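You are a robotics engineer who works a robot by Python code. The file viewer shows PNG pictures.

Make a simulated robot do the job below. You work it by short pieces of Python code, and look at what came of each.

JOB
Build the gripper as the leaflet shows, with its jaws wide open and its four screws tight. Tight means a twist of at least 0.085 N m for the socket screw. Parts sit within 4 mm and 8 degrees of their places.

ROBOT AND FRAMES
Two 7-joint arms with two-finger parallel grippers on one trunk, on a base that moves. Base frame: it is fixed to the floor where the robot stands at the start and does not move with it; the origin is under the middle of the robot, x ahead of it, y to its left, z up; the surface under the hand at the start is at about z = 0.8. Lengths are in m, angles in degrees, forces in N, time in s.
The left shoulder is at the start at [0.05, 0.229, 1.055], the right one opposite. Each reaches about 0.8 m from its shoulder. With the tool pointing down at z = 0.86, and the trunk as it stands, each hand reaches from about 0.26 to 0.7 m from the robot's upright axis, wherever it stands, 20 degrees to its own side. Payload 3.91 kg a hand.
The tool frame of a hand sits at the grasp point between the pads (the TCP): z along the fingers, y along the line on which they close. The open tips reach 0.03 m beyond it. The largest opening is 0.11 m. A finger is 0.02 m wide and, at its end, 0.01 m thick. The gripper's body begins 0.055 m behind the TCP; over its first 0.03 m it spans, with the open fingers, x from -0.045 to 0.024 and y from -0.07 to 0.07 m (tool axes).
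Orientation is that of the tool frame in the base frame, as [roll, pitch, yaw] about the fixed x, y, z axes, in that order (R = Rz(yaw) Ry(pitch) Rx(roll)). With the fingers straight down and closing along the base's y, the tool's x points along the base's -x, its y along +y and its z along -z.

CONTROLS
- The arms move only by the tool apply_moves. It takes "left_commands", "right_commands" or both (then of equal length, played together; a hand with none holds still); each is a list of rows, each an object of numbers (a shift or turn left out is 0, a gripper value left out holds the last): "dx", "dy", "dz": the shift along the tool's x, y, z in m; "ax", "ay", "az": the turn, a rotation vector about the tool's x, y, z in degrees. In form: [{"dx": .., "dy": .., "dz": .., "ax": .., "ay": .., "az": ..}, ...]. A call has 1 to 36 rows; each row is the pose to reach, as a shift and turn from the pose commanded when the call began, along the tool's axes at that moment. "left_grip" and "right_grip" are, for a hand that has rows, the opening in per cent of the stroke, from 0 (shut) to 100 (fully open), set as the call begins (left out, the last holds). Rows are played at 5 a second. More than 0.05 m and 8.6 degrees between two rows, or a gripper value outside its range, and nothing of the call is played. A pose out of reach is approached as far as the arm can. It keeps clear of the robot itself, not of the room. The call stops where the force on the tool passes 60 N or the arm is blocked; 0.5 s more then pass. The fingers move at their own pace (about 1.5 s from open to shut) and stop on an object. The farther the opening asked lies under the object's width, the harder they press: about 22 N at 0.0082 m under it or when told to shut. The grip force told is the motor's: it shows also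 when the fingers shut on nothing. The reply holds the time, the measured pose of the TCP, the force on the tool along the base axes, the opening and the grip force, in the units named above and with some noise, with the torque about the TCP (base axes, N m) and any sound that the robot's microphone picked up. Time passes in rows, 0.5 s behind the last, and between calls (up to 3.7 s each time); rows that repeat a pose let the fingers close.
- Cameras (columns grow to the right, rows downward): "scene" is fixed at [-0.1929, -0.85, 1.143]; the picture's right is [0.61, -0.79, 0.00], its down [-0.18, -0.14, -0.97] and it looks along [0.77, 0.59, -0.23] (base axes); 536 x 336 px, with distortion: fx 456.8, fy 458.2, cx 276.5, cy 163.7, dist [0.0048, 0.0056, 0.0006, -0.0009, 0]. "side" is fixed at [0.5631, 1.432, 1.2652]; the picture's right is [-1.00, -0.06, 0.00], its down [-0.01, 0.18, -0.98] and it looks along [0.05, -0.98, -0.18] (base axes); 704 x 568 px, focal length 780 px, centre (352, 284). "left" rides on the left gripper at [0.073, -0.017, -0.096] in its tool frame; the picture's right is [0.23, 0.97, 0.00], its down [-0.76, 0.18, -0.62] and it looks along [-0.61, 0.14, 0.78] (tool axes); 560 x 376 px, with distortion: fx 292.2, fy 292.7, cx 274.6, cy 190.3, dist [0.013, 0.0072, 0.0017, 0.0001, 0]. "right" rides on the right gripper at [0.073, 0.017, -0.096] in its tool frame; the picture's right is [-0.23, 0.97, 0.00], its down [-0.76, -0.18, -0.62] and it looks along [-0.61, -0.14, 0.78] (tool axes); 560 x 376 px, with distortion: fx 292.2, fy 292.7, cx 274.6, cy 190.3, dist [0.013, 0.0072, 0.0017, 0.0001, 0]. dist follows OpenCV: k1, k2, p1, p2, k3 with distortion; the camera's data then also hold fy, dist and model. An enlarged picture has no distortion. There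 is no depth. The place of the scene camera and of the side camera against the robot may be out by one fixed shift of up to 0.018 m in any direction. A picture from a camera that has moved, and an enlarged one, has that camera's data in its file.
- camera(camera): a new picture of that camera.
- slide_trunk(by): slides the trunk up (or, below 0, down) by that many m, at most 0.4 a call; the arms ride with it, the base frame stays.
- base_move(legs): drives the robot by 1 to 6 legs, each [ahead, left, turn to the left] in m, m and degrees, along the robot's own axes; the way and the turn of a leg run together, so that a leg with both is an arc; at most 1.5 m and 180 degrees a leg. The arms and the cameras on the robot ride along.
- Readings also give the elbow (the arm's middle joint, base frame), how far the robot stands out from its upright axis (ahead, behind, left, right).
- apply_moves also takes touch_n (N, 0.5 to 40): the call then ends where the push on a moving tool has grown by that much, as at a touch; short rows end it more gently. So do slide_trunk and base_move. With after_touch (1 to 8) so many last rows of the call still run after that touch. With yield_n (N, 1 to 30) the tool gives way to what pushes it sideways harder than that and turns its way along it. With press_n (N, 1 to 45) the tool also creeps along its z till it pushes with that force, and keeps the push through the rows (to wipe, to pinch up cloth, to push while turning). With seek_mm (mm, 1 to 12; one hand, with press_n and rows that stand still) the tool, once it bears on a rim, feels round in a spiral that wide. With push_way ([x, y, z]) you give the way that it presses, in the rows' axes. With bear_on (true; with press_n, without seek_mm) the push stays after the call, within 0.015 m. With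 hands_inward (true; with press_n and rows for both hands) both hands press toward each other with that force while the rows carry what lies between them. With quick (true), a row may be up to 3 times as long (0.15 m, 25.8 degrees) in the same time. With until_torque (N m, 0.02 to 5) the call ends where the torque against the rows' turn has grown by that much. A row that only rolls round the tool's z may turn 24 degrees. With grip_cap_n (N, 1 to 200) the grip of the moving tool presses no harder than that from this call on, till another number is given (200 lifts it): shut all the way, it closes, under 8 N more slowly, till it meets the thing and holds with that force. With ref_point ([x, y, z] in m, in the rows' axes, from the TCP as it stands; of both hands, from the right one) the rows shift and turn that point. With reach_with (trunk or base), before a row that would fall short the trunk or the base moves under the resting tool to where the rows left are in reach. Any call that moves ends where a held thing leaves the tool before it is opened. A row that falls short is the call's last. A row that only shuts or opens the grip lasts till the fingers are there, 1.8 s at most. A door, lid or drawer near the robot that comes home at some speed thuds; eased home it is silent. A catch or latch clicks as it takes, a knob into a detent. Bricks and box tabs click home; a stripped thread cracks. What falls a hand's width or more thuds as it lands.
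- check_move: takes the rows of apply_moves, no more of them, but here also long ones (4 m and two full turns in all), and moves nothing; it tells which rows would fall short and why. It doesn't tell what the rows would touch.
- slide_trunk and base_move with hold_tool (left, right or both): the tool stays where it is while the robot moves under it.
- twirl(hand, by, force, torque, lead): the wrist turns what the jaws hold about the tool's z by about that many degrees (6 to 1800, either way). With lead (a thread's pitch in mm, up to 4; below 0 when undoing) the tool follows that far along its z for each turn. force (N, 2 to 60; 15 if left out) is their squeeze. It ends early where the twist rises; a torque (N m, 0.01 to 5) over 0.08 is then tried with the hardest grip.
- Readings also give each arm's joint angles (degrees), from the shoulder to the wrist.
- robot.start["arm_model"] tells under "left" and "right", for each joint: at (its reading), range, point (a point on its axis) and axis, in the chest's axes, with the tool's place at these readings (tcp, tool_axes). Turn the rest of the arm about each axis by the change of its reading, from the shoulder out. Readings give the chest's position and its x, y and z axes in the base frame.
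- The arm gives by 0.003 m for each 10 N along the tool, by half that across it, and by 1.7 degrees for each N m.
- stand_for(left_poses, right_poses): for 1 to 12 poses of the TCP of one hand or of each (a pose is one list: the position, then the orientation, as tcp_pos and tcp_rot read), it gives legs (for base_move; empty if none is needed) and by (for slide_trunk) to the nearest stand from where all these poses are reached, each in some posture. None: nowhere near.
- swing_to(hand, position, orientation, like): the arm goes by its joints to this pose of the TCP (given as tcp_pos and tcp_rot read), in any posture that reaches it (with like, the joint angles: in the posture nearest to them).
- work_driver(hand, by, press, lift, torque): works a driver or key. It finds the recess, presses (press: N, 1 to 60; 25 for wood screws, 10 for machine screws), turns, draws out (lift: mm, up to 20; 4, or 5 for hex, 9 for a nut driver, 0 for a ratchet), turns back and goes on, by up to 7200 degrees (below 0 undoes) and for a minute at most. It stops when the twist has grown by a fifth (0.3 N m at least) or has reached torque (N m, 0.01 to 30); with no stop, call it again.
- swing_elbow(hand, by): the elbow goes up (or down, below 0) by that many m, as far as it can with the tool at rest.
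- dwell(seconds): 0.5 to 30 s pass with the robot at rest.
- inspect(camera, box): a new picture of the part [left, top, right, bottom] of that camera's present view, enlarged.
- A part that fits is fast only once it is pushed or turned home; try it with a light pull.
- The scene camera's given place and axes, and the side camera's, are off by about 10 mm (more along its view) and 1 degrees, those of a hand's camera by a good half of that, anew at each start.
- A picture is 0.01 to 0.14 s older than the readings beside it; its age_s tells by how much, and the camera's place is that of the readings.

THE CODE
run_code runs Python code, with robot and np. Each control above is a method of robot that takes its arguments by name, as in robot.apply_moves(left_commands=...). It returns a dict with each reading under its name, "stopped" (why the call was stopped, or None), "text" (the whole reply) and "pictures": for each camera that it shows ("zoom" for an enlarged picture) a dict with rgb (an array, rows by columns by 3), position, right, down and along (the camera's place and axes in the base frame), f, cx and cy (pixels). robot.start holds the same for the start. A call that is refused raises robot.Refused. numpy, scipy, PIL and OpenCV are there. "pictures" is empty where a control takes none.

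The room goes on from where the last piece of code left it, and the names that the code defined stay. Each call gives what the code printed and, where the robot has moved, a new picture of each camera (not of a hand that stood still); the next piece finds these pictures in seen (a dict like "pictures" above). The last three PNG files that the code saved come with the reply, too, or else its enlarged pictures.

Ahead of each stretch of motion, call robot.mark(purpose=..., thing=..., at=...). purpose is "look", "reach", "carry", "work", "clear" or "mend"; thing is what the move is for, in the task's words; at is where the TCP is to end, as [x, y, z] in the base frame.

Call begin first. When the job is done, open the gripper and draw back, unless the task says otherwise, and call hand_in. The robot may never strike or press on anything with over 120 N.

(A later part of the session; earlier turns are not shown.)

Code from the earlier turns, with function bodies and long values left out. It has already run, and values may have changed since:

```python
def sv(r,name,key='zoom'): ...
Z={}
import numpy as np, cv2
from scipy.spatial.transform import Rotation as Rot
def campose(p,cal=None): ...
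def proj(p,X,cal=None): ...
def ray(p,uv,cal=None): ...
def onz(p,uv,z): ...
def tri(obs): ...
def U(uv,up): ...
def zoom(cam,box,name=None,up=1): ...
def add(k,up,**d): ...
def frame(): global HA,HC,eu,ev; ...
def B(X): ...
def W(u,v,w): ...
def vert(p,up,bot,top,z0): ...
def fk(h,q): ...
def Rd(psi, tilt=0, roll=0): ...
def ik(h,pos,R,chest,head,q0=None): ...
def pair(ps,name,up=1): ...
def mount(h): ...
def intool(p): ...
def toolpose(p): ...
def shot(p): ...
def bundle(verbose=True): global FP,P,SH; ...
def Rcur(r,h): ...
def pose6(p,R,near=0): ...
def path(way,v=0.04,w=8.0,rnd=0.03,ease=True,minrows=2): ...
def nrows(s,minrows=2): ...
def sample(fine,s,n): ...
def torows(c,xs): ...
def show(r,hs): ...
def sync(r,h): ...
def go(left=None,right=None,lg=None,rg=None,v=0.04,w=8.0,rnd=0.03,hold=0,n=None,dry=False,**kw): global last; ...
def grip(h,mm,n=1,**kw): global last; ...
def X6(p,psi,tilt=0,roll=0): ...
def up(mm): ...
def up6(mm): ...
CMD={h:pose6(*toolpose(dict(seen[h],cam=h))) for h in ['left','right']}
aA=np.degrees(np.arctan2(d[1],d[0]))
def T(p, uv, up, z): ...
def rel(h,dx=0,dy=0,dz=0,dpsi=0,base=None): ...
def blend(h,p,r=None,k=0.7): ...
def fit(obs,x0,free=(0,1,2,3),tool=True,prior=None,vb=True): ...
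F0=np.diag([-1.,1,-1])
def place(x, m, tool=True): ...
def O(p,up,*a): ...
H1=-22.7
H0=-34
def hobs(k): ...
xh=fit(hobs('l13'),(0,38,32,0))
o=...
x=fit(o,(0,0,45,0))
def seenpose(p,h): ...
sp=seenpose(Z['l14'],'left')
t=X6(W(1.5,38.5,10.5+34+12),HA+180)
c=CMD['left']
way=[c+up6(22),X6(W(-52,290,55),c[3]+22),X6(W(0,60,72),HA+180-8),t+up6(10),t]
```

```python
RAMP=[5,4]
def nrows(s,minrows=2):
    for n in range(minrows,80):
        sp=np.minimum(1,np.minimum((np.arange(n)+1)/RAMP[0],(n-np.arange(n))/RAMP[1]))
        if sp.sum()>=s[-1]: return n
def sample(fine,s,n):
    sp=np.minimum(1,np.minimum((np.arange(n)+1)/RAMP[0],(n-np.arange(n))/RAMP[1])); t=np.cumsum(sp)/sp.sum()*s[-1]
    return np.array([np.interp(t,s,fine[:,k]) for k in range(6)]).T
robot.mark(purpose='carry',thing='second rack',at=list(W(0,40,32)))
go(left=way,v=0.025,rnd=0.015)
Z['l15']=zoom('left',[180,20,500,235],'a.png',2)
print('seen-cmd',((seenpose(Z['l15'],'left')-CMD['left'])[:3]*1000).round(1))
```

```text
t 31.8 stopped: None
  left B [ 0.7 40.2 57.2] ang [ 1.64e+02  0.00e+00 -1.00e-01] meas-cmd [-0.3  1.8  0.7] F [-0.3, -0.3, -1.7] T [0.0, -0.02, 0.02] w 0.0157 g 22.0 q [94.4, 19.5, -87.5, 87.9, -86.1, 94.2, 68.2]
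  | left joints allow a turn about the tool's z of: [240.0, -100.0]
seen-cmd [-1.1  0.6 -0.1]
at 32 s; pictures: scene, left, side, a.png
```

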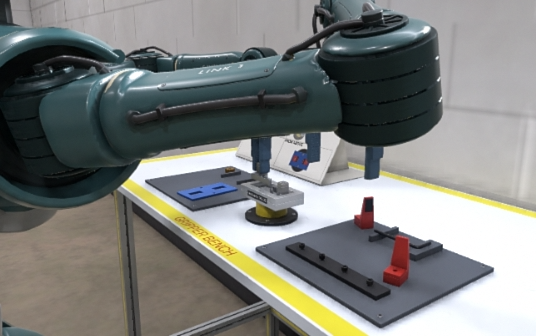

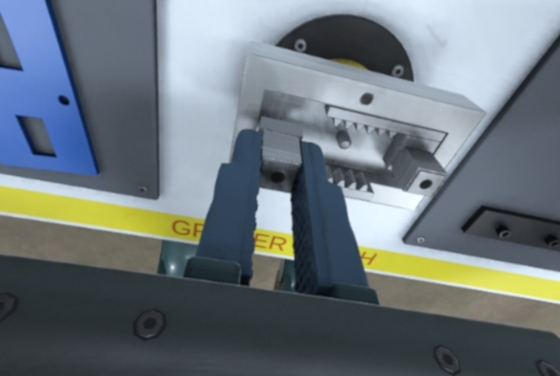

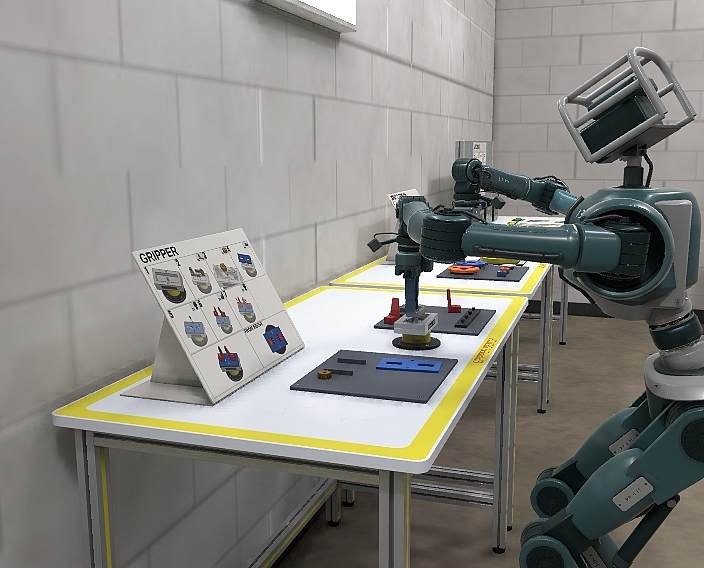

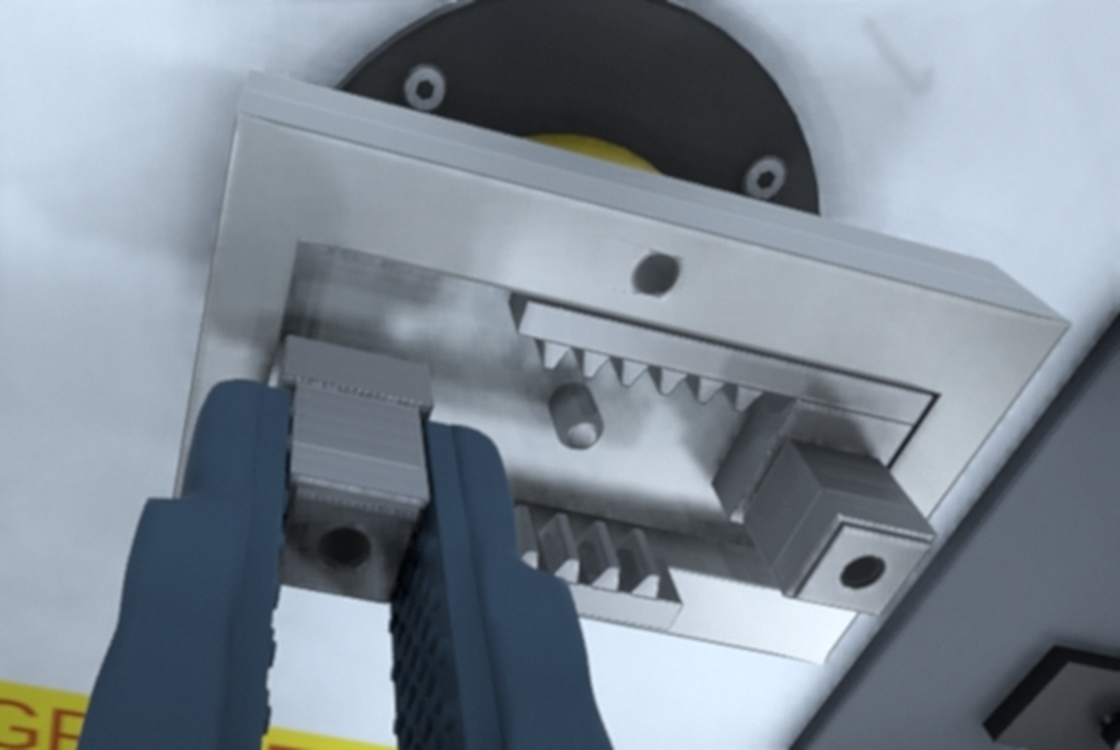

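```python
add('l15',2,Hpp=(239,111),Hpm=(1069,323),Hmm=(822,663),hp=(656,274),axle=(582,434),Fpp=(424,88),Fpm=(765,177),Kpp=(298,240),Kpm=(942,393))
xh=fit(hobs('l15'),(0,38,55,180)); fit(hobs('l15'),(0,38,55,180),free=range(6))
o=O(Z['l15'],2,(0,0,0),(345,546),(7,7,0),(390,602),(14.6,56,H1),(683,604),(19.6,56,H1),(668,631),(-8.8,9.9,H1),(433,406),(-8.8,-9.9,H1),(281,374),(-8.8,-9.9,H0),(287,334),(-8.8,9.9,H0),(428,365)); xr=fit(o,(0,0,11,0))
def inH(xh,pt):
    R=Rot.from_euler('ZYX',[xh[3],xh[5],xh[4]],degrees=True).as_matrix(); return (((np.array(pt)-xh[:3])@F0)@R).round(2)
print('held post in housing',inH(xh,xr[:3]))
o=O(Z['l15'],2,(0,0,0),(863,571),(7,-7,0),(930,541),(7,7,0),(845,523),(-7,7,0),(795,597),(19.6,56,H1),(529,300),(14.6,56,H1),(518,333),(19.6,-9.9,H1),(935,397)); x1=fit(o,(0,79,33,180)); print('first post',inH(xh,x1[:3]),x1[3]-xh[3])
print('housing world by this shot',B(toolpose(Z['l15'])[0]+toolpose(Z['l15'])[1]@xh[:3]/1000))
```

```text
fit [ -1.42  39.7   56.06 179.9    0.     0.  ] res [1.3 0.4 1.  0.7 1.4 4.1 2.8 0.6 0.5]
fit [-1.5400e+00  3.9780e+01  5.6560e+01  1.8001e+02 -5.6000e-01  1.5000e-01] res [1.  0.5 0.4 0.1 1.  5.2 1.8 1.2 0.5]
fit [ 1.47 -0.06 10.14 -0.03  0.    0.  ] res [0.9 2.1 0.2 1.2 0.5 1.8 0.5 0.3]
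held post in housing [ 2.82 39.77 45.92]
fit [ -2.16  79.99  34.63 179.89   0.     0.  ] res [0.5 1.2 0.3 0.3 0.4 0.5 2. ]
first post [ -0.67 -40.29  21.42] -0.006842121585236782
housing world by this shot [-1.  -1.   0.3]
at 32 s; pictures: none, as the robot has not moved
```

```python
r=go(left=[rel('left',-1.2,0.7,8),rel('left',-1.4,0.7,15),rel('left',-2.7,-0.2,21),rel('left',-2.7,-0.2,24)],v=0.005,rnd=0.003,touch_n=5)
Z['l16']=zoom('left',[200,35,530,255],'a.png',2)
```

```text
t 33.9 stopped: None
  left B [-1.3 39.1 32.8] ang [ 1.639e+02 -0.000e+00 -1.000e-01] meas-cmd [-0.   0.4  0.3] F [0.5, -0.1, -0.6] T [0.01, -0.02, -0.02] w 0.0157 g 22.1 q [92.2, 19.7, -88.8, 88.7, -88.1, 91.9, 68.6]
  | left joints allow a turn about the tool's z of: [240.0, -100.0]
at 34 s; pictures: scene, left, side, a.png
```

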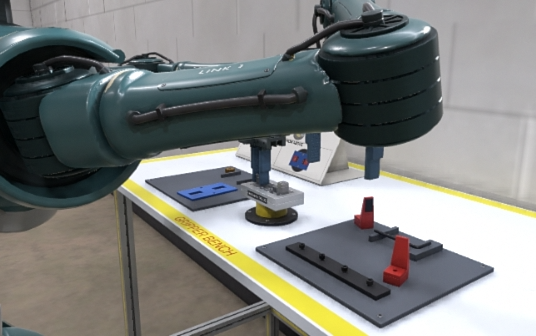

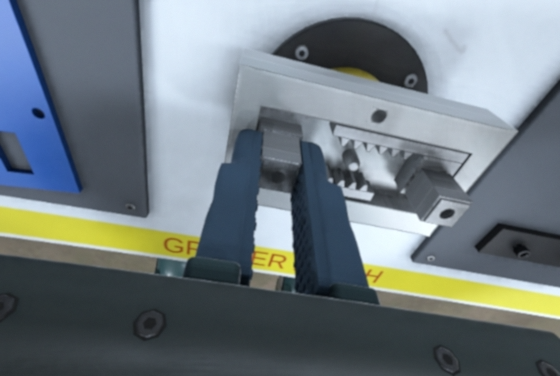

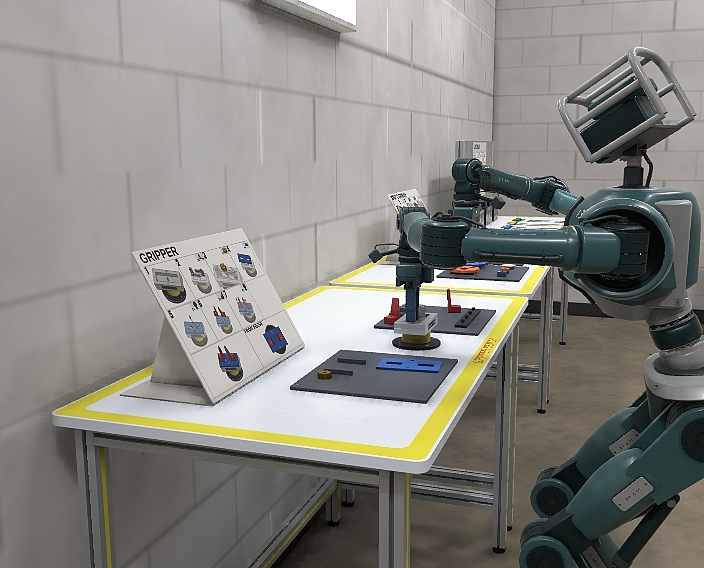

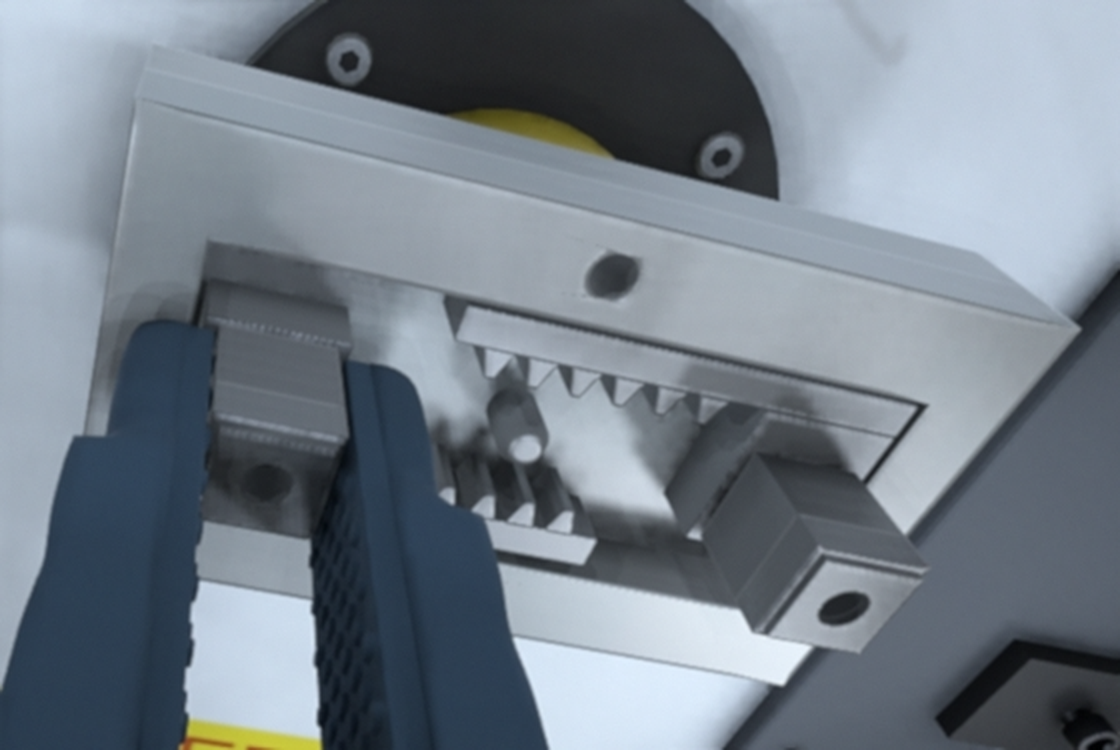

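```python
add('l16',2,Hpp=(138,97),Hpm=(1080,328),Hmm=(782,686),hp=(612,275),axle=(526,448),Fpp=(348,60),Fpm=(721,157),Kpp=(207,240),Kpm=(928,403))
bundle()
xh=fit(hobs('l16'),(0,38,32,180))
o=O(Z['l16'],2,(0,0,0),(266,483),(7,7,0),(309,536),(14.6,56,H1),(598,541),(19.6,56,H1),(583,566),(-8.8,9.9,H1),(351,346),(-8.8,-9.9,H1),(203,317),(-8.8,-9.9,H0),(208,279),(-8.8,9.9,H0),(348,307)); xr=fit(o,(0,0,11,0))
print('held post in housing',inH(xh,xr[:3]))
def PH(p,xh,uv,w,up=2): return inH(xh,T(p,uv,up,(xh[2]-w)/1000)*1000)
for uv in [(492,377),(535,386),(577,395),(620,404),(661,413),(469,306),(458,338),(921,406)]: print('r1',PH(Z['l16'],xh,uv,-0.7))
for uv in [(568,511),(527,503),(489,495),(598,541),(583,566),(351,346),(203,317)]: print('r2',PH(Z['l16'],xh,uv,-0.7))
```

```text
scene [-0.36 -0.49 -0.35] [ 6.7 10.5 14.3]
side [0.21 0.23 0.28] [-9.2 20.8  5.2]
left [-0.39 -0.27 -0.37] [-0.1 -3.3  8.3]
right [-0.49 -0.16 -0.2 ] [ 6.3 -1.3  0.4]
finger [-0.21729023  1.02886489 -0.50310483] [[0.2, -1.1], [-0.8, 5.8], [-0.9, 0.3], [-0.7, -0.4], [-0.1, -0.4], [1.6, -1.6], [0.6, 1.4], [-0.8, -3.9], [-0.9, 0.6], [1.2, -0.6], [1.3, 1.5]]
left [ 0.01  0.01 -0.04] [ 0.1  0.2 -0. ]
left [ 0.04 -0.01 -0.03] [ 0.3 -0.2  1.3]
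left [-0.01  0.02  0.05] [ 0.7 -0.4 -0.5]
left [ 0.01 -0.    0.03] [ 0.1 -0.8 -0. ]
left [-0.04  0.09  0.04] [ 0.6  0.1 -0.2]
left [ 0.01 -0.02  0.01] [-0.3 -0.2  0.2]
left [ 0.03 -0.03 -0.01] [-0.6 -0.8  0.1]
left [ 0.03  0.01 -0.01] [ 0.4  0.2 -0.3]
left [-0.01 -0.02 -0.02] [-0.6 -0.2 -0.2]
right [-0.01 -0.06  0.02] [-0.5  0.4 -0.1]
right [-0.03  0.01  0.01] [-0.1  0.7 -0.8]
right [-0.03  0.02 -0.03] [0.1 0.9 0.6]
worst [(2.1, 'sH', 'Kmm'), (1.9, 'sH', 'Kmp'), (1.6, 'dB', 'Cmp'), (1.5, 'sH', 'Kpm'), (1.5, 'dC', 'Hmm'), (1.4, 'sA', 'Hmm')] mean 0.47794871794871796
[ 515.93406376 -293.11533544  862.35583953] -15.956282881129368
fit [  0.67  38.47  31.24 179.97   0.     0.  ] res [0.7 0.8 1.4 0.9 0.1 0.3 0.6 0.3 0.8]
fit [ 1.57 -0.14  9.59  0.27  0.    0.  ] res [1.5 2.4 0.6 1.1 0.6 1.9 1.2 0.6]
held post in housing [ 0.88 38.61 21.65]
r1 [ 9.86  9.07 -0.7 ]
r1 [ 9.91  2.86 -0.7 ]
r1 [ 9.93 -3.3  -0.7 ]
r1 [ 9.98 -9.66 -0.7 ]
r1 [  9.97 -15.84  -0.7 ]
r1 [19.   15.86 -0.7 ]
r1 [14.34 15.62 -0.7 ]
r1 [ 19.37 -50.03  -0.7 ]
r2 [ -9.05 -10.54  -0.7 ]
r2 [-9.08 -3.99 -0.7 ]
r2 [-9.01  2.05 -0.7 ]
r2 [-13.37 -17.44  -0.7 ]
r2 [-18.61 -17.39  -0.7 ]
r2 [ 9.91 28.99 -0.7 ]
r2 [ 9.46 48.94 -0.7 ]
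at 34 s; pictures: none, as the robot has not moved
```

```python
r=go(left=[rel('left',-1.0,-1.5,0.0)],n=3,touch_n=5)
robot.mark(purpose='clear',thing='second rack',at=list(W(0,40,70)))
grip('left',36)
Z['l17']=zoom('left',[200,35,530,255],'a.png',2)
from scipy.ndimage import map_coordinates, gaussian_filter
def topview(p,c,half=0.02,n=400,ang=0,tool=False):
    # picture of the horizontal plane through c: up = heading ang, left = +y
    g=(np.arange(n)-(n-1)/2)/(n/2)*half; a,b=np.meshgrid(-g,-g,indexing='ij')
    pts=np.stack([a,b,0*a],-1).reshape(-1,3)@Rot.from_euler('z',ang,degrees=True).as_matrix().T
    if tool: pts=pts@F0; p=intool(p)
    uv=proj(p,pts+c).reshape(n,n,2).astype(np.float32)
    return cv2.remap(p['rgb'],uv[...,0],uv[...,1],cv2.INTER_CUBIC)
def phase(p,c,r=0.0125):
    th=np.radians(np.arange(0,360,1.)); uv=proj(p,c+r*np.stack([np.cos(th),np.sin(th),0*th],1))
    s=map_coordinates(p['rgb'][...,0].astype(float),uv.T[::-1],order=1); h=(s*np.exp(12j*th)).sum(); return np.degrees(np.angle(h))/12%30,abs(h)/360
for k,uv in (('l2',(701,548)),('l4',(930,594))):
    c=onz(Z[k],U(uv,2),P['pin'][2]); print(k,phase(Z[k],c),B(c))
for uv in [(893,349),(942,372),(726,585),(760,612)]: print('rail2',B(onz(Z['l4'],U(uv,2),P['pin'][2]-(0.002 if uv[0] in(942,760) else 0.011))))
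```

```text
t 34.7 stopped: None
  left B [-2.2 40.4 33.2] ang [ 1.639e+02 -0.000e+00 -1.000e-01] meas-cmd [-0.4  0.1  1.6] F [0.7, -1.1, -1.4] T [0.03, 0.02, 0.0] w 0.0157 g 22.2 q [92.2, 20.0, -88.8, 89.3, -88.0, 92.0, 68.8]
  | left joints allow a turn about the tool's z of: [240.0, -100.0]
t 35.5 stopped: None
  left B [-2.2 40.5 33.2] ang [ 1.64e+02  0.00e+00 -1.00e-01] meas-cmd [-0.4  0.2  1.6] F [-0.4, 0.5, -0.9] T [-0.01, 0.02, 0.0] w 0.036 g 0.0 q [92.2, 20.0, -88.8, 89.3, -88.1, 92.0, 68.8]
  | left joints allow a turn about the tool's z of: [240.0, -100.0]
l2 (np.float64(9.53797577637303), np.float64(24.354124758696365)) [ 95.9 331.9 -42.3]
l4 (np.float64(9.487570528139091), np.float64(22.32861494526797)) [ 96.6 333.  -42.3]
rail2 [ 51.3 298.6 -53.3]
rail2 [ 50.9 302.8 -44.3]
rail2 [109.8 298.  -53.3]
rail2 [109.6 301.9 -44.3]
at 36 s; pictures: scene, left, side, a.png
```

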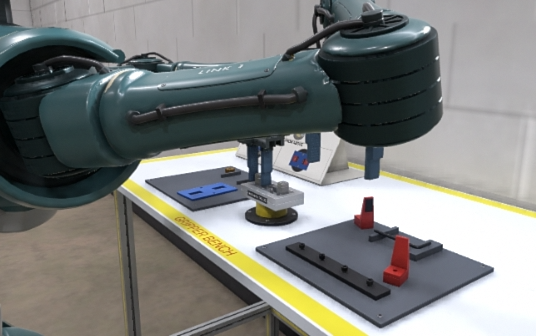

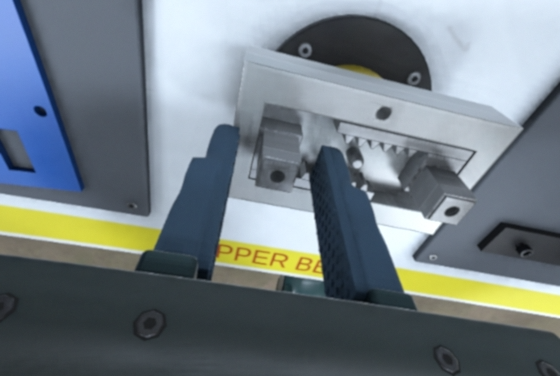

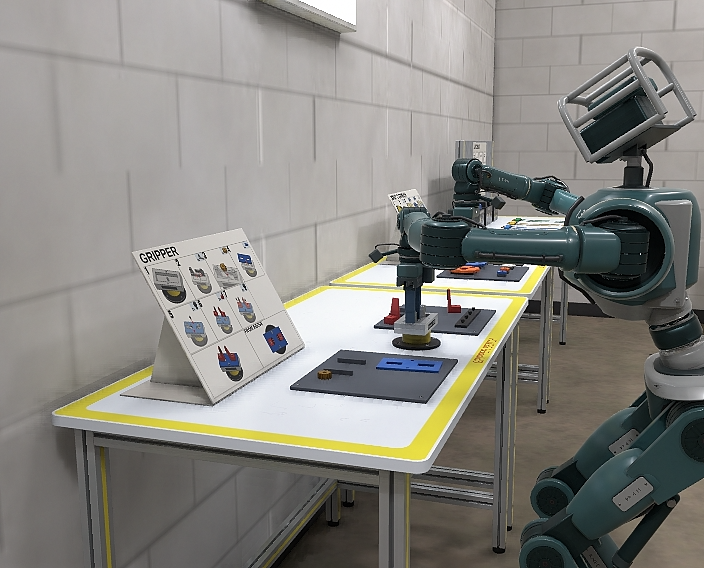

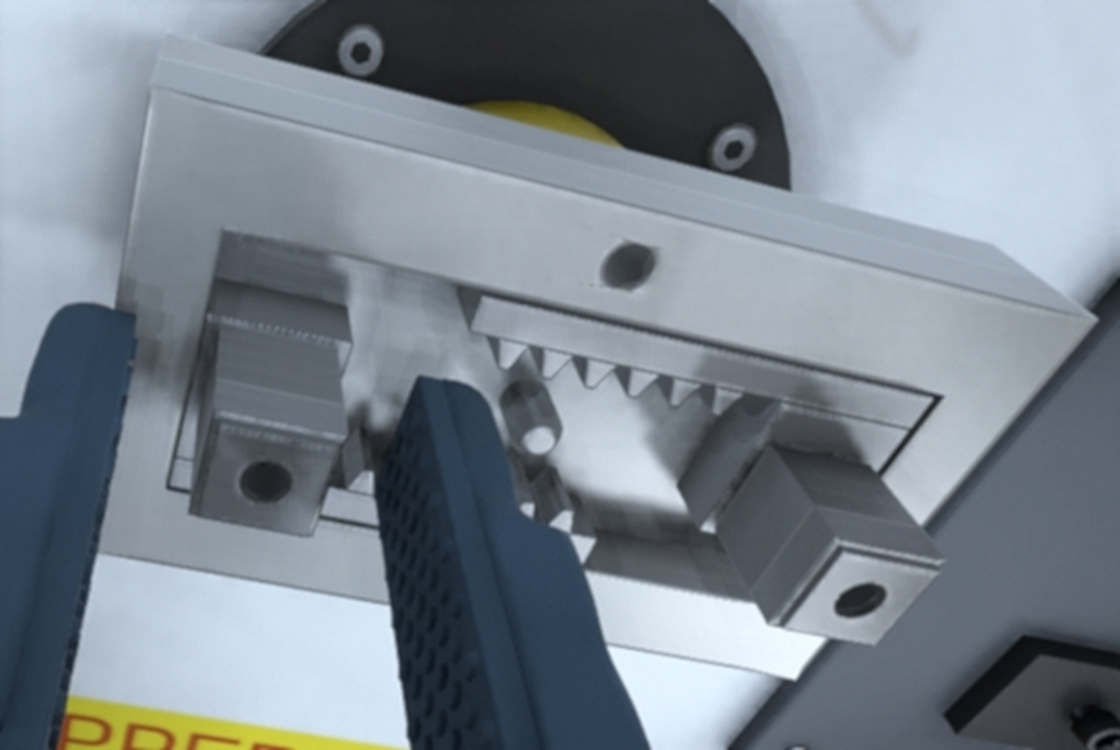

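```python
add('l17',2,Hpp=(153,87),Hpm=(1099,319),Hmm=(794,680),hp=(628,266),axle=(539,441),Fpp=(360,50),Fpm=(733,148),Kpp=(222,230),Kpm=(944,396),Kmp=(166,490))
xh=fit(hobs('l17'),(0,38,32,180))
print('posts',PH(Z['l17'],xh,(266,481),21.8),PH(Z['l17'],xh,(860,600),21.8))
print('leaflet edge',B(onz(Z['l2'],U((7,697),2),HC[2]-0.058)),B(onz(Z['l2'],U((270,744),2),HC[2]-0.058)))
t=X6(W(96,332,-42.3+30+12),84.5)
c=CMD['left']
robot.mark(purpose='reach',thing='pinion',at=list(t[:3]))
go(left=[c+up6(42),X6(t[:3]+up(45),86),t],rnd=0.025,v=0.04,lg=42)
Z['l18']=zoom('left',[215,85,345,172],'a.png',2)
print('seen-cmd',((seenpose(Z['l18'],'left')-CMD['left'])[:3]*1000).round(1))
```

```text
fit [  2.23  39.93  31.34 180.     0.     0.  ] res [0.9 1.3 1.1 0.8 0.3 0.7 0.2 0.2 0.8 0.7]
posts [ 0.06 40.04 21.8 ] [ -0.42 -39.77  21.8 ]
leaflet edge [229.1 108.1 -58. ] [227.7 209.5 -58. ]
t 38.9 stopped: None
  left B [ 97.3 331.7   0. ] ang [84.5  0.4  0. ] meas-cmd [ 1.2 -0.6  0.3] F [0.4, -0.5, 0.5] T [0.02, 0.02, -0.01] w 0.0414 g 0.1 q [88.1, 43.3, -88.3, 65.7, -91.7, 90.0, -57.6]
  | left joints allow a turn about the tool's z of: [110.0, -230.0]
seen-cmd [ 0.6 -0.6  0.7]
at 39 s; pictures: scene, left, side, a.png
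```

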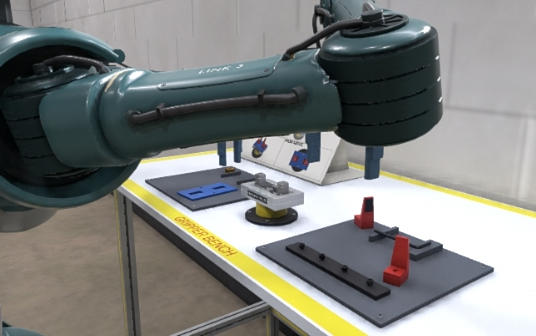

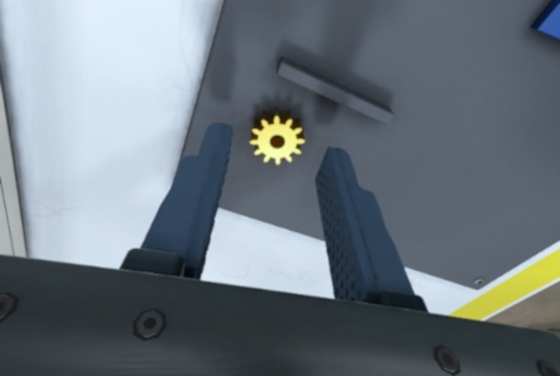

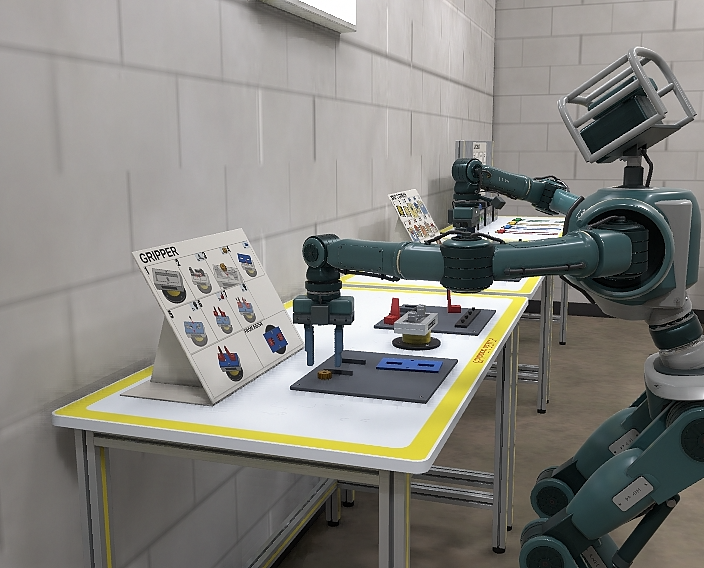

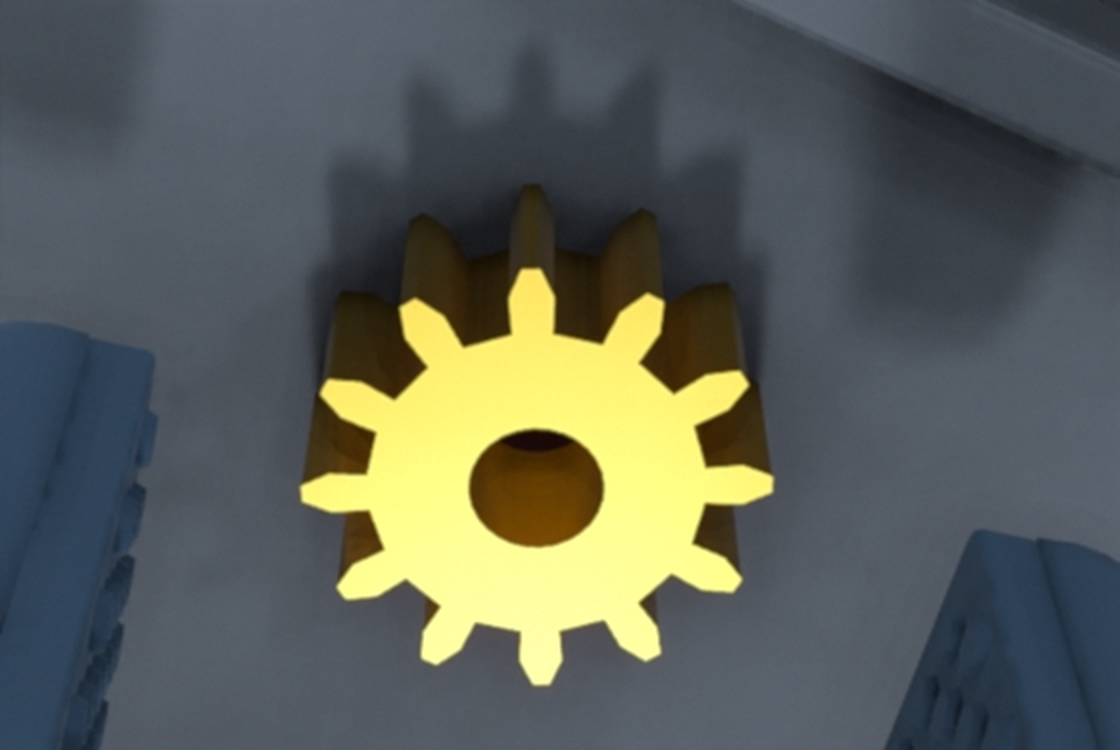

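```python
tips=[(532,268),(656,298),(746,377),(773,484),(738,587),(653,658),(542,685),(428,662),(340,593),(301,494),(322,386),(406,302)]
def pinobs(p,tips,R=13.8,z=0,up=2): return [(p,(R*np.cos(np.radians(180-30*k)),R*np.sin(np.radians(180-30*k)),z),U(uv,up)) for k,uv in enumerate(tips) if uv is not None]
for R in (13.7,13.85,14.0): x=fit(pinobs(Z['l18'],tips,R),(0,0,42,15))
add('l18',2,pin=(537,488)); bundle(False)
tp,tR=toolpose(Z['l18']); print(B(P['pin']),tR.T@(P['pin']-tp)*1000, 'cmd-based',(CMD['left'][2]-P['pin'][2])*1000)
print([ (a*1000).round(1) for a in vert(dict(Z['l18']),2,(532,268),(531,184),P['pin'][2])])
```

```text
fit [-0.18  0.35 41.9  14.79  0.    0.  ] res [0.5 0.9 0.6 0.1 0.3 0.3 0.6 0.4 0.5 0.2 0.7 0.8]
fit [-0.96  0.53 43.31 14.79  0.    0.  ] res [0.5 0.9 0.6 0.1 0.3 0.3 0.6 0.4 0.5 0.2 0.7 0.8]
fit [-1.73  0.72 44.72 14.79  0.    0.  ] res [0.5 0.9 0.6 0.1 0.3 0.3 0.6 0.4 0.5 0.2 0.7 0.8]
[ 95.9 331.7 -42.4] [ 0.09606669  0.75980177 42.8239869 ] cmd-based 42.11780501517315
[array([702. , -13.5, 819.9]), array([702.1, -13.5, 808.7])]
at 39 s; pictures: none, as the robot has not moved
```

```python
t=rel('left',-0.4,0.45,42.6-24,-0.2)
robot.mark(purpose='reach',thing='pinion',at=list(t[:3]))
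go(left=[t],v=0.012); grip('left',0)
c=CMD['left']; t=X6(W(0,0,35.2+9),HA+105)
robot.mark(purpose='carry',thing='pinion',at=list(W(0,0,30)))
go(left=[c+up6(25),X6(W(85,290,60),85),X6(W(5,20,76),HA+105),t+up6(15),t],v=0.03,rnd=0.02)
Z['l19']=zoom('left',[170,30,400,230],'a.png',2)
Z['l20']=zoom('left',[220,85,340,185],'b.png',2)
print('seen-cmd',((seenpose(Z['l19'],'left')-CMD['left'])[:3]*1000).round(1))
```

```text
t 40.4 stopped: None
  left B [ 95.5 330.1 -18. ] ang [84.1  0.4 -0.1] meas-cmd [-0.5 -2.1  0.9] F [0.5, -0.3, -0.8] T [-0.01, -0.02, 0.03] w 0.0414 g 0.1 q [86.3, 43.4, -88.6, 66.0, -92.3, 88.0, -57.8]
  | left joints allow a turn about the tool's z of: [110.0, -230.0]
t 41.1 stopped: None
  left B [ 95.4 329.9 -18. ] ang [84.1  0.1 -0.1] meas-cmd [-0.7 -2.3  0.9] F [-0.8, 0.6, -0.4] T [-0.01, 0.02, 0.01] w 0.0258 g 21.8 q [86.2, 43.5, -88.6, 66.2, -92.3, 87.8, -57.8]
  | left joints allow a turn about the tool's z of: [110.0, -230.0]
t 45.1 stopped: None
  left B [-0.1 -0.5 42.6] ang [88.8 -0.5  0.1] meas-cmd [-0.2 -0.5 -1.6] F [0.1, -0.7, -0.8] T [-0.01, 0.0, 0.01] w 0.0258 g 22.3 q [92.3, 12.7, -87.0, 83.3, -88.1, 93.3, -5.0]
  | left joints allow a turn about the tool's z of: [160.0, -180.0]
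seen-cmd [-0.  -1.6 -1.8]
at 45 s; pictures: scene, left, side, a.png, b.png
```

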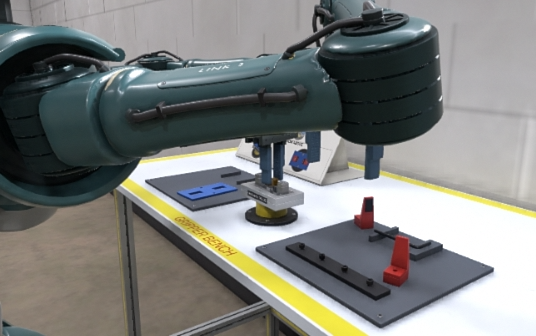

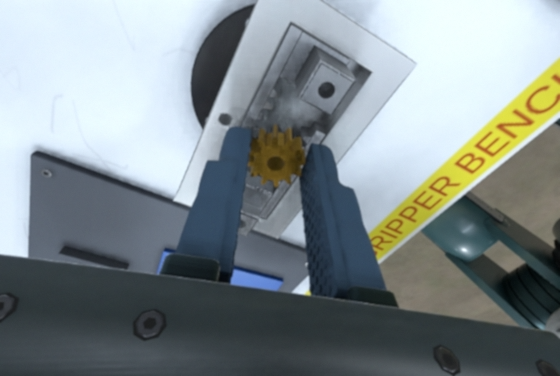

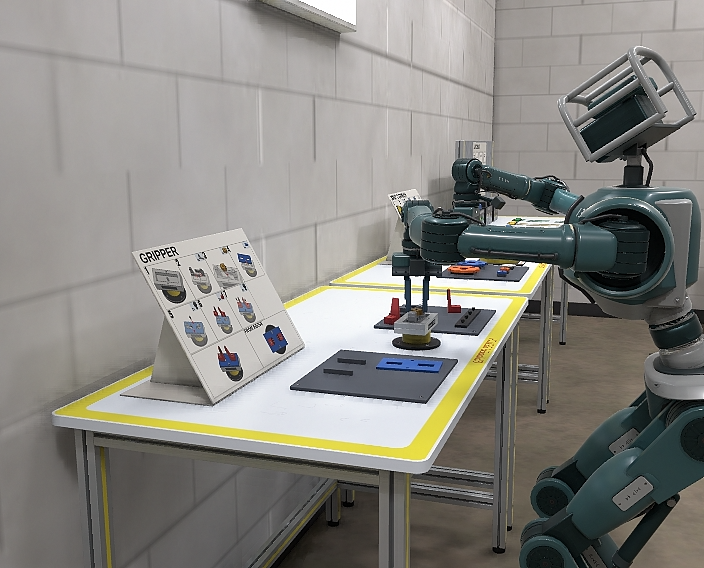

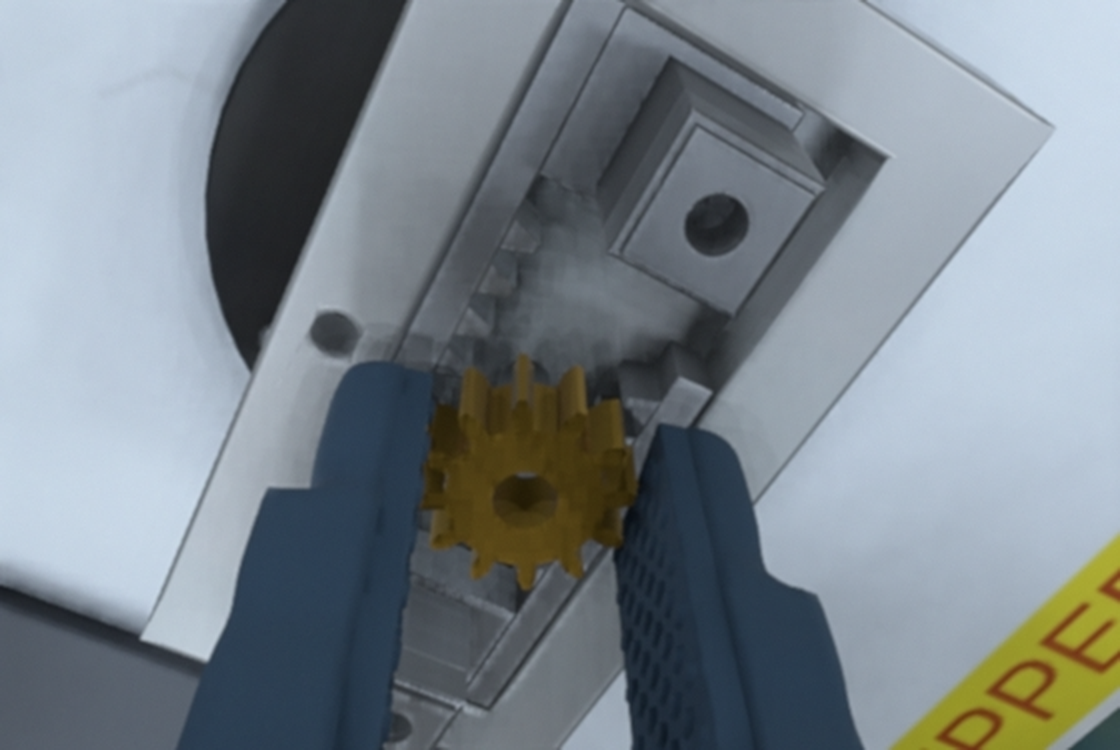

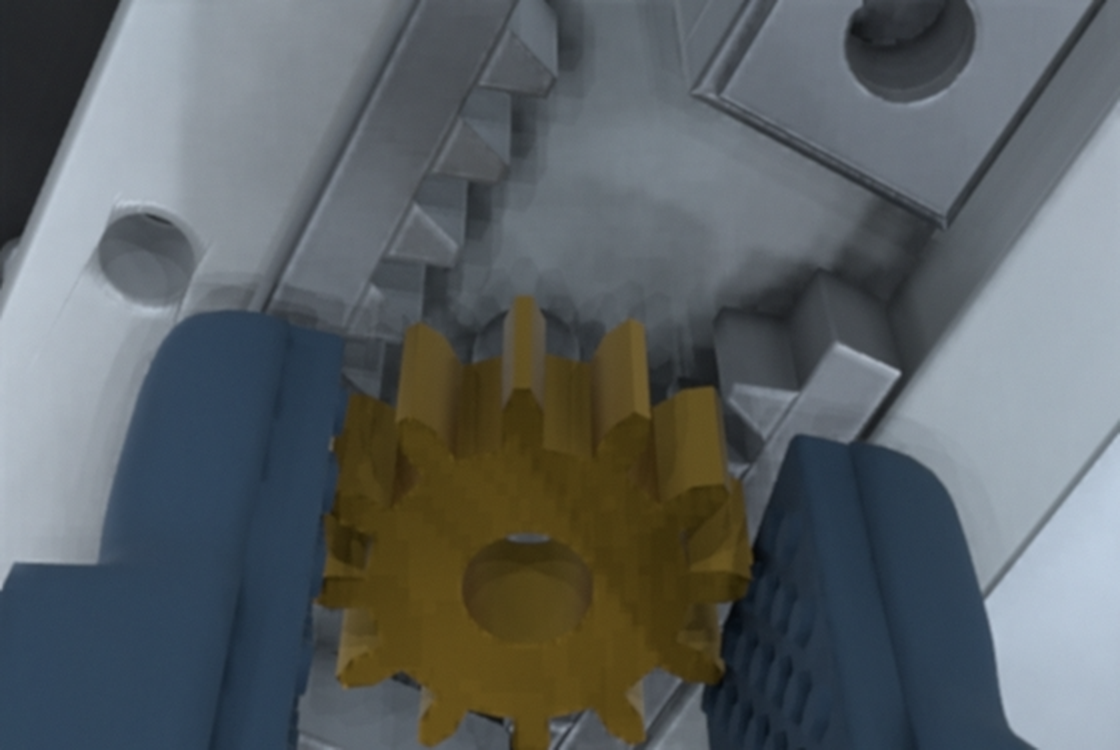

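```python
add('l19',2,Hmm=(1054,127),Kmm=(893,157),hp=(335,333),Hpp=(140,639),Kmp=(489,709))
xh=fit(hobs('l19'),(0,0,42,-105)); fit(hobs('l19'),(0,0,42,-105),free=range(6))
o=pinobs(Z['l20'],[(523,390),(640,418),(724,491),(751,580),(720,674),(634,741),None,(429,742),(342,680),None,None,(406,424)],13.78)+pinobs(Z['l20'],[(524,297),(636,321),(714,391)]+[None]*8+[(415,324)],13.78,-11.2)+O(Z['l20'],2,(0,0,0),(529,590))
xp=fit(o,(0,0,24,15)); xp6=fit(o,(0,0,24,15),free=range(6)); xp=fit(o,(0,0,23.5,15),prior={2:0.15})
print('pinion in housing',inH(xh,xp[:3]),'tooth angle to u',(xp[3]-xh[3]+15)%30-15)
print('post1',PH(Z['l19'],xh,(716,224),21.8))
for uv in [(546,86),(502,171),(452,257)]: print('r1',PH(Z['l20'],xh,uv,-0.7))
for uv in [(731,392),(838,343),(899,373)]: print('r2',PH(Z['l20'],xh,uv,-0.7))
```

```text
fit [  -1.61   -0.25   42.9  -104.84    0.      0.  ] res [1.5 1.6 0.5 1.9 0.9]
fit [-1.5400e+00 -2.0000e-02  4.3100e+01 -1.0521e+02  4.2000e-01 -1.4100e+00] res [0.7 1.4 0.8 0.1 0.6]
fit [-2.7   0.25 26.26 14.7   0.    0.  ] res [1.1 2.2 2.  1.8 0.9 2.3 1.2 0.8 2.8 1.3 1.9 2.2 2.6 1.4]
fit [-2.440e+00  1.800e-01  2.574e+01  1.471e+01 -1.000e-02  1.790e+00] res [0.9 1.2 1.4 2.4 0.6 3.  1.7 0.4 1.4 0.4 0.7 0.9 1.8 1. ]
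fit [-1.89  0.04 24.94 14.68  0.    0.  ] res [2.1 3.1 2.8 2.6 1.2 2.5 2.3 1.3 3.8 0.3 0.6 1.7 1.9 1.3]
pinion in housing [-0.35  0.19 17.96] tooth angle to u -0.4819830286215563
post1 [ -0.3 -39.8  21.8]
r1 [ 10.1  -21.46  -0.7 ]
r1 [  9.93 -15.41  -0.7 ]
r1 [10.07 -8.81 -0.7 ]
r2 [-10.69  -9.    -0.7 ]
r2 [-14.97 -15.4   -0.7 ]
r2 [-19.73 -15.47  -0.7 ]
at 45 s; pictures: none, as the robot has not moved
```

```python
go(left=[rel('left',0.7,-0.3,5.8,0.4)],n=4)
Z['l21']=zoom('left',[170,30,400,230],'a.png',2)
Z['l22']=zoom('left',[220,85,340,185],'b.png',2)
print('seen-cmd',((seenpose(Z['l21'],'left')-CMD['left'])[:3]*1000).round(1))
```

```text
t 46.1 stopped: None
  left B [ 1.2 -1.6 38.3] ang [89.3  0.3  0. ] meas-cmd [ 0.4 -1.2 -0.1] F [-0.2, 0.0, 0.5] T [-0.01, -0.02, 0.01] w 0.0258 g 22.1 q [92.1, 12.3, -87.5, 82.9, -88.4, 93.4, -4.6]
  | left joints allow a turn about the tool's z of: [160.0, -180.0]
seen-cmd [-0.7 -0.3  0.1]
at 46 s; pictures: scene, left, side, a.png, b.png
```

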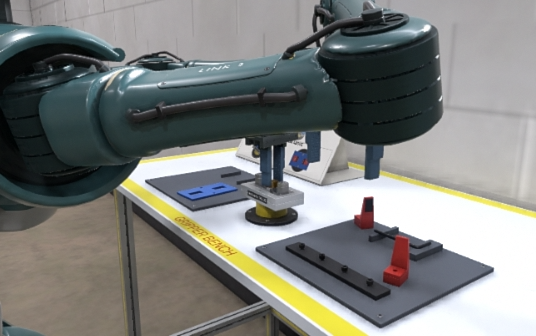

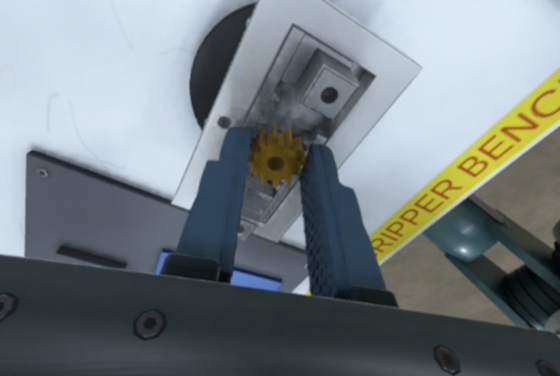

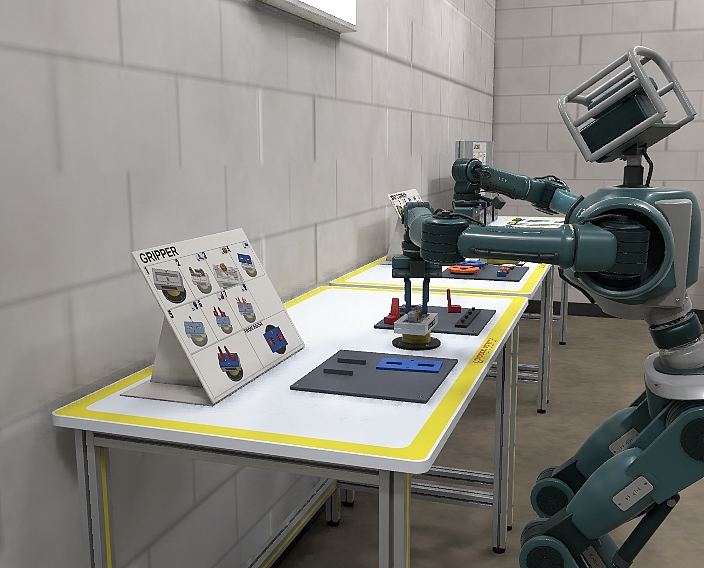

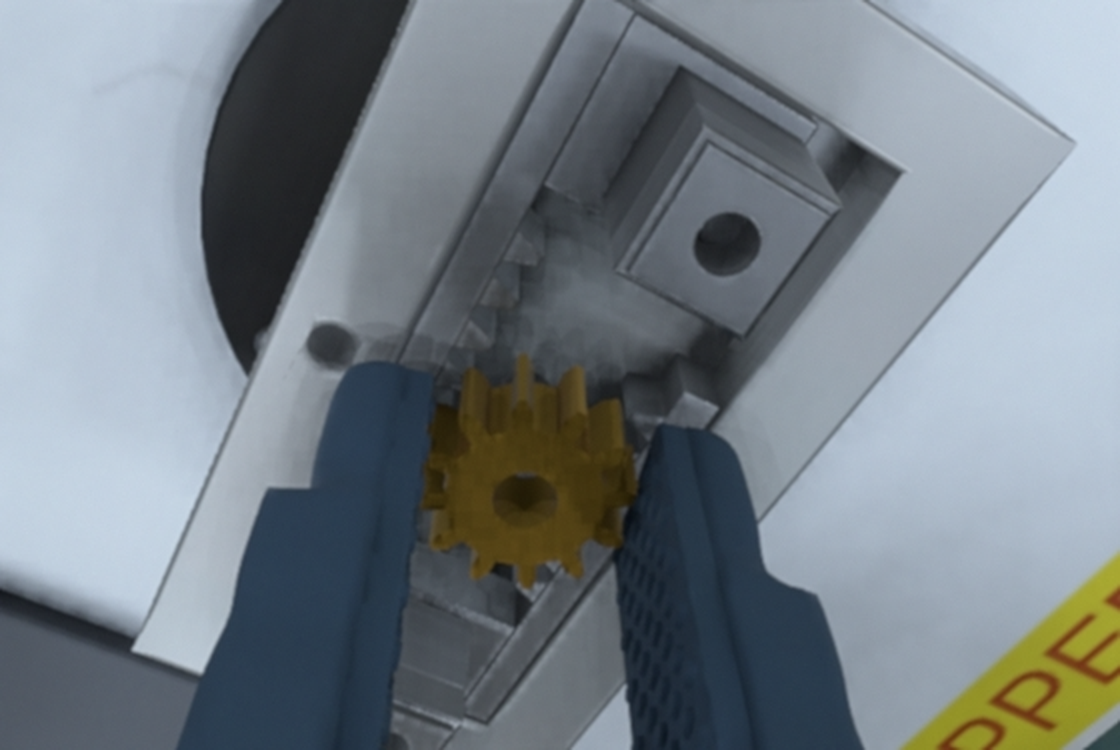

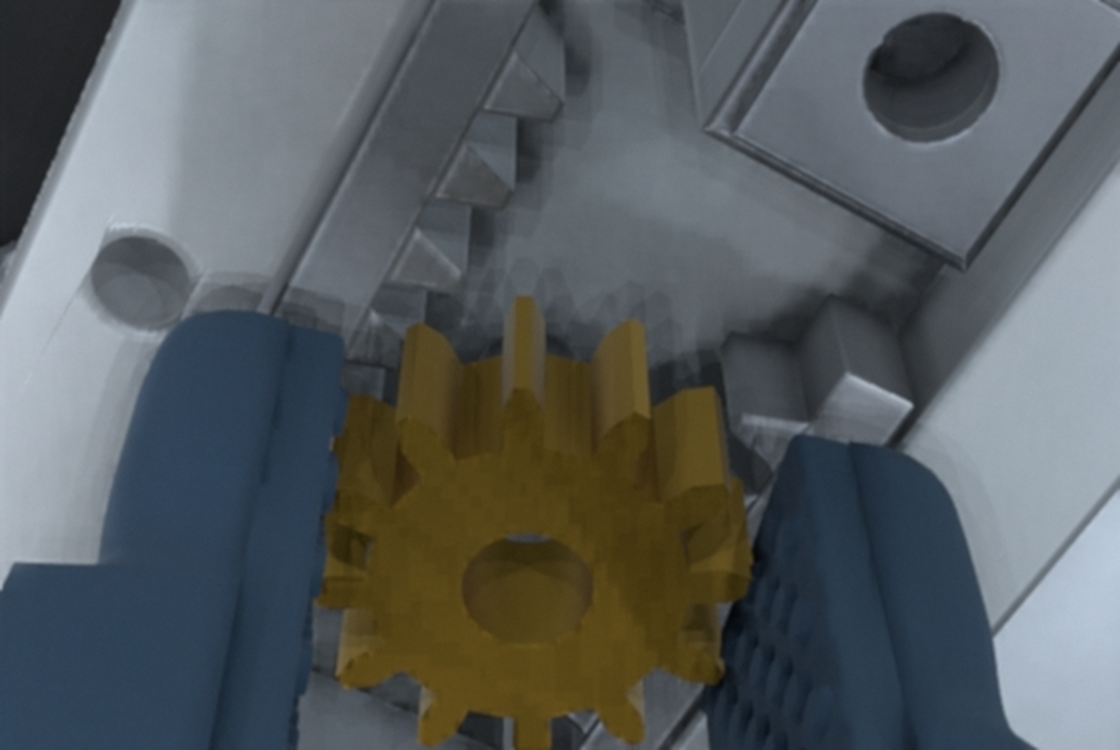

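```python
add('l21',2,Hmm=(1075,143),Kmm=(907,172),hp=(331,345),Hpp=(131,651),Kmp=(486,724))
xh=fit(hobs('l21'),(0,0,38,-105))
print('pinion in housing',inH(xh,xp[:3]),'tooth angle to u',(xp[3]-xh[3]+15)%30-15)
for uv in [(558,112),(508,199),(456,281)]: print('r1',PH(Z['l22'],xh,uv,-0.7))
for uv in [(740,425),(849,373),(912,405)]: print('r2',PH(Z['l22'],xh,uv,-0.7))
print('tool delta',xh[:3]-xp[:3])
```

```text
fit [  -1.32   -0.11   38.58 -105.48    0.      0.  ] res [0.7 1.6 0.3 0.7 2.1]
pinion in housing [-0.29  0.5  13.64] tooth angle to u 0.1622484432905935
r1 [  9.84 -21.46  -0.7 ]
r1 [  9.83 -15.25  -0.7 ]
r1 [10.09 -8.95 -0.7 ]
r2 [-10.81  -8.91  -0.7 ]
r2 [-14.89 -15.48  -0.7 ]
r2 [-19.75 -15.53  -0.7 ]
tool delta [ 0.56390418 -0.14914449 13.6440641 ]
at 46 s; pictures: none, as the robot has not moved
```

```python
r=go(left=[rel('left',0.3,-0.15,1.5),rel('left',0.3,-0.15,8.0)],n=6,rnd=0.001,touch_n=4)
Z['l23']=zoom('left',[170,30,400,230],'a.png',2)
```

```text
t 47.8 stopped: stopped in row 6 (left hand): the force on the tool changed by as much as was asked; the commanded pose now lies on the row's line, as far along as the tool got
  left B [ 1.6 -2.3 35.3] ang [89.3  0.3  0. ] meas-cmd [ 0.5 -1.6  4.9] F [0.1, -0.3, 0.7] T [0.0, -0.04, 0.0] w 0.0258 g 21.9 q [91.7, 12.3, -87.8, 82.8, -88.7, 93.1, -4.6]
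  | left joints allow a turn about the tool's z of: [160.0, -180.0] / stopped in row 6 (left hand): the force on the tool changed by as much as was asked; the commanded pose now lies on the row's line, as far along as the tool got
at 48 s; pictures: scene, left, side, a.png
```

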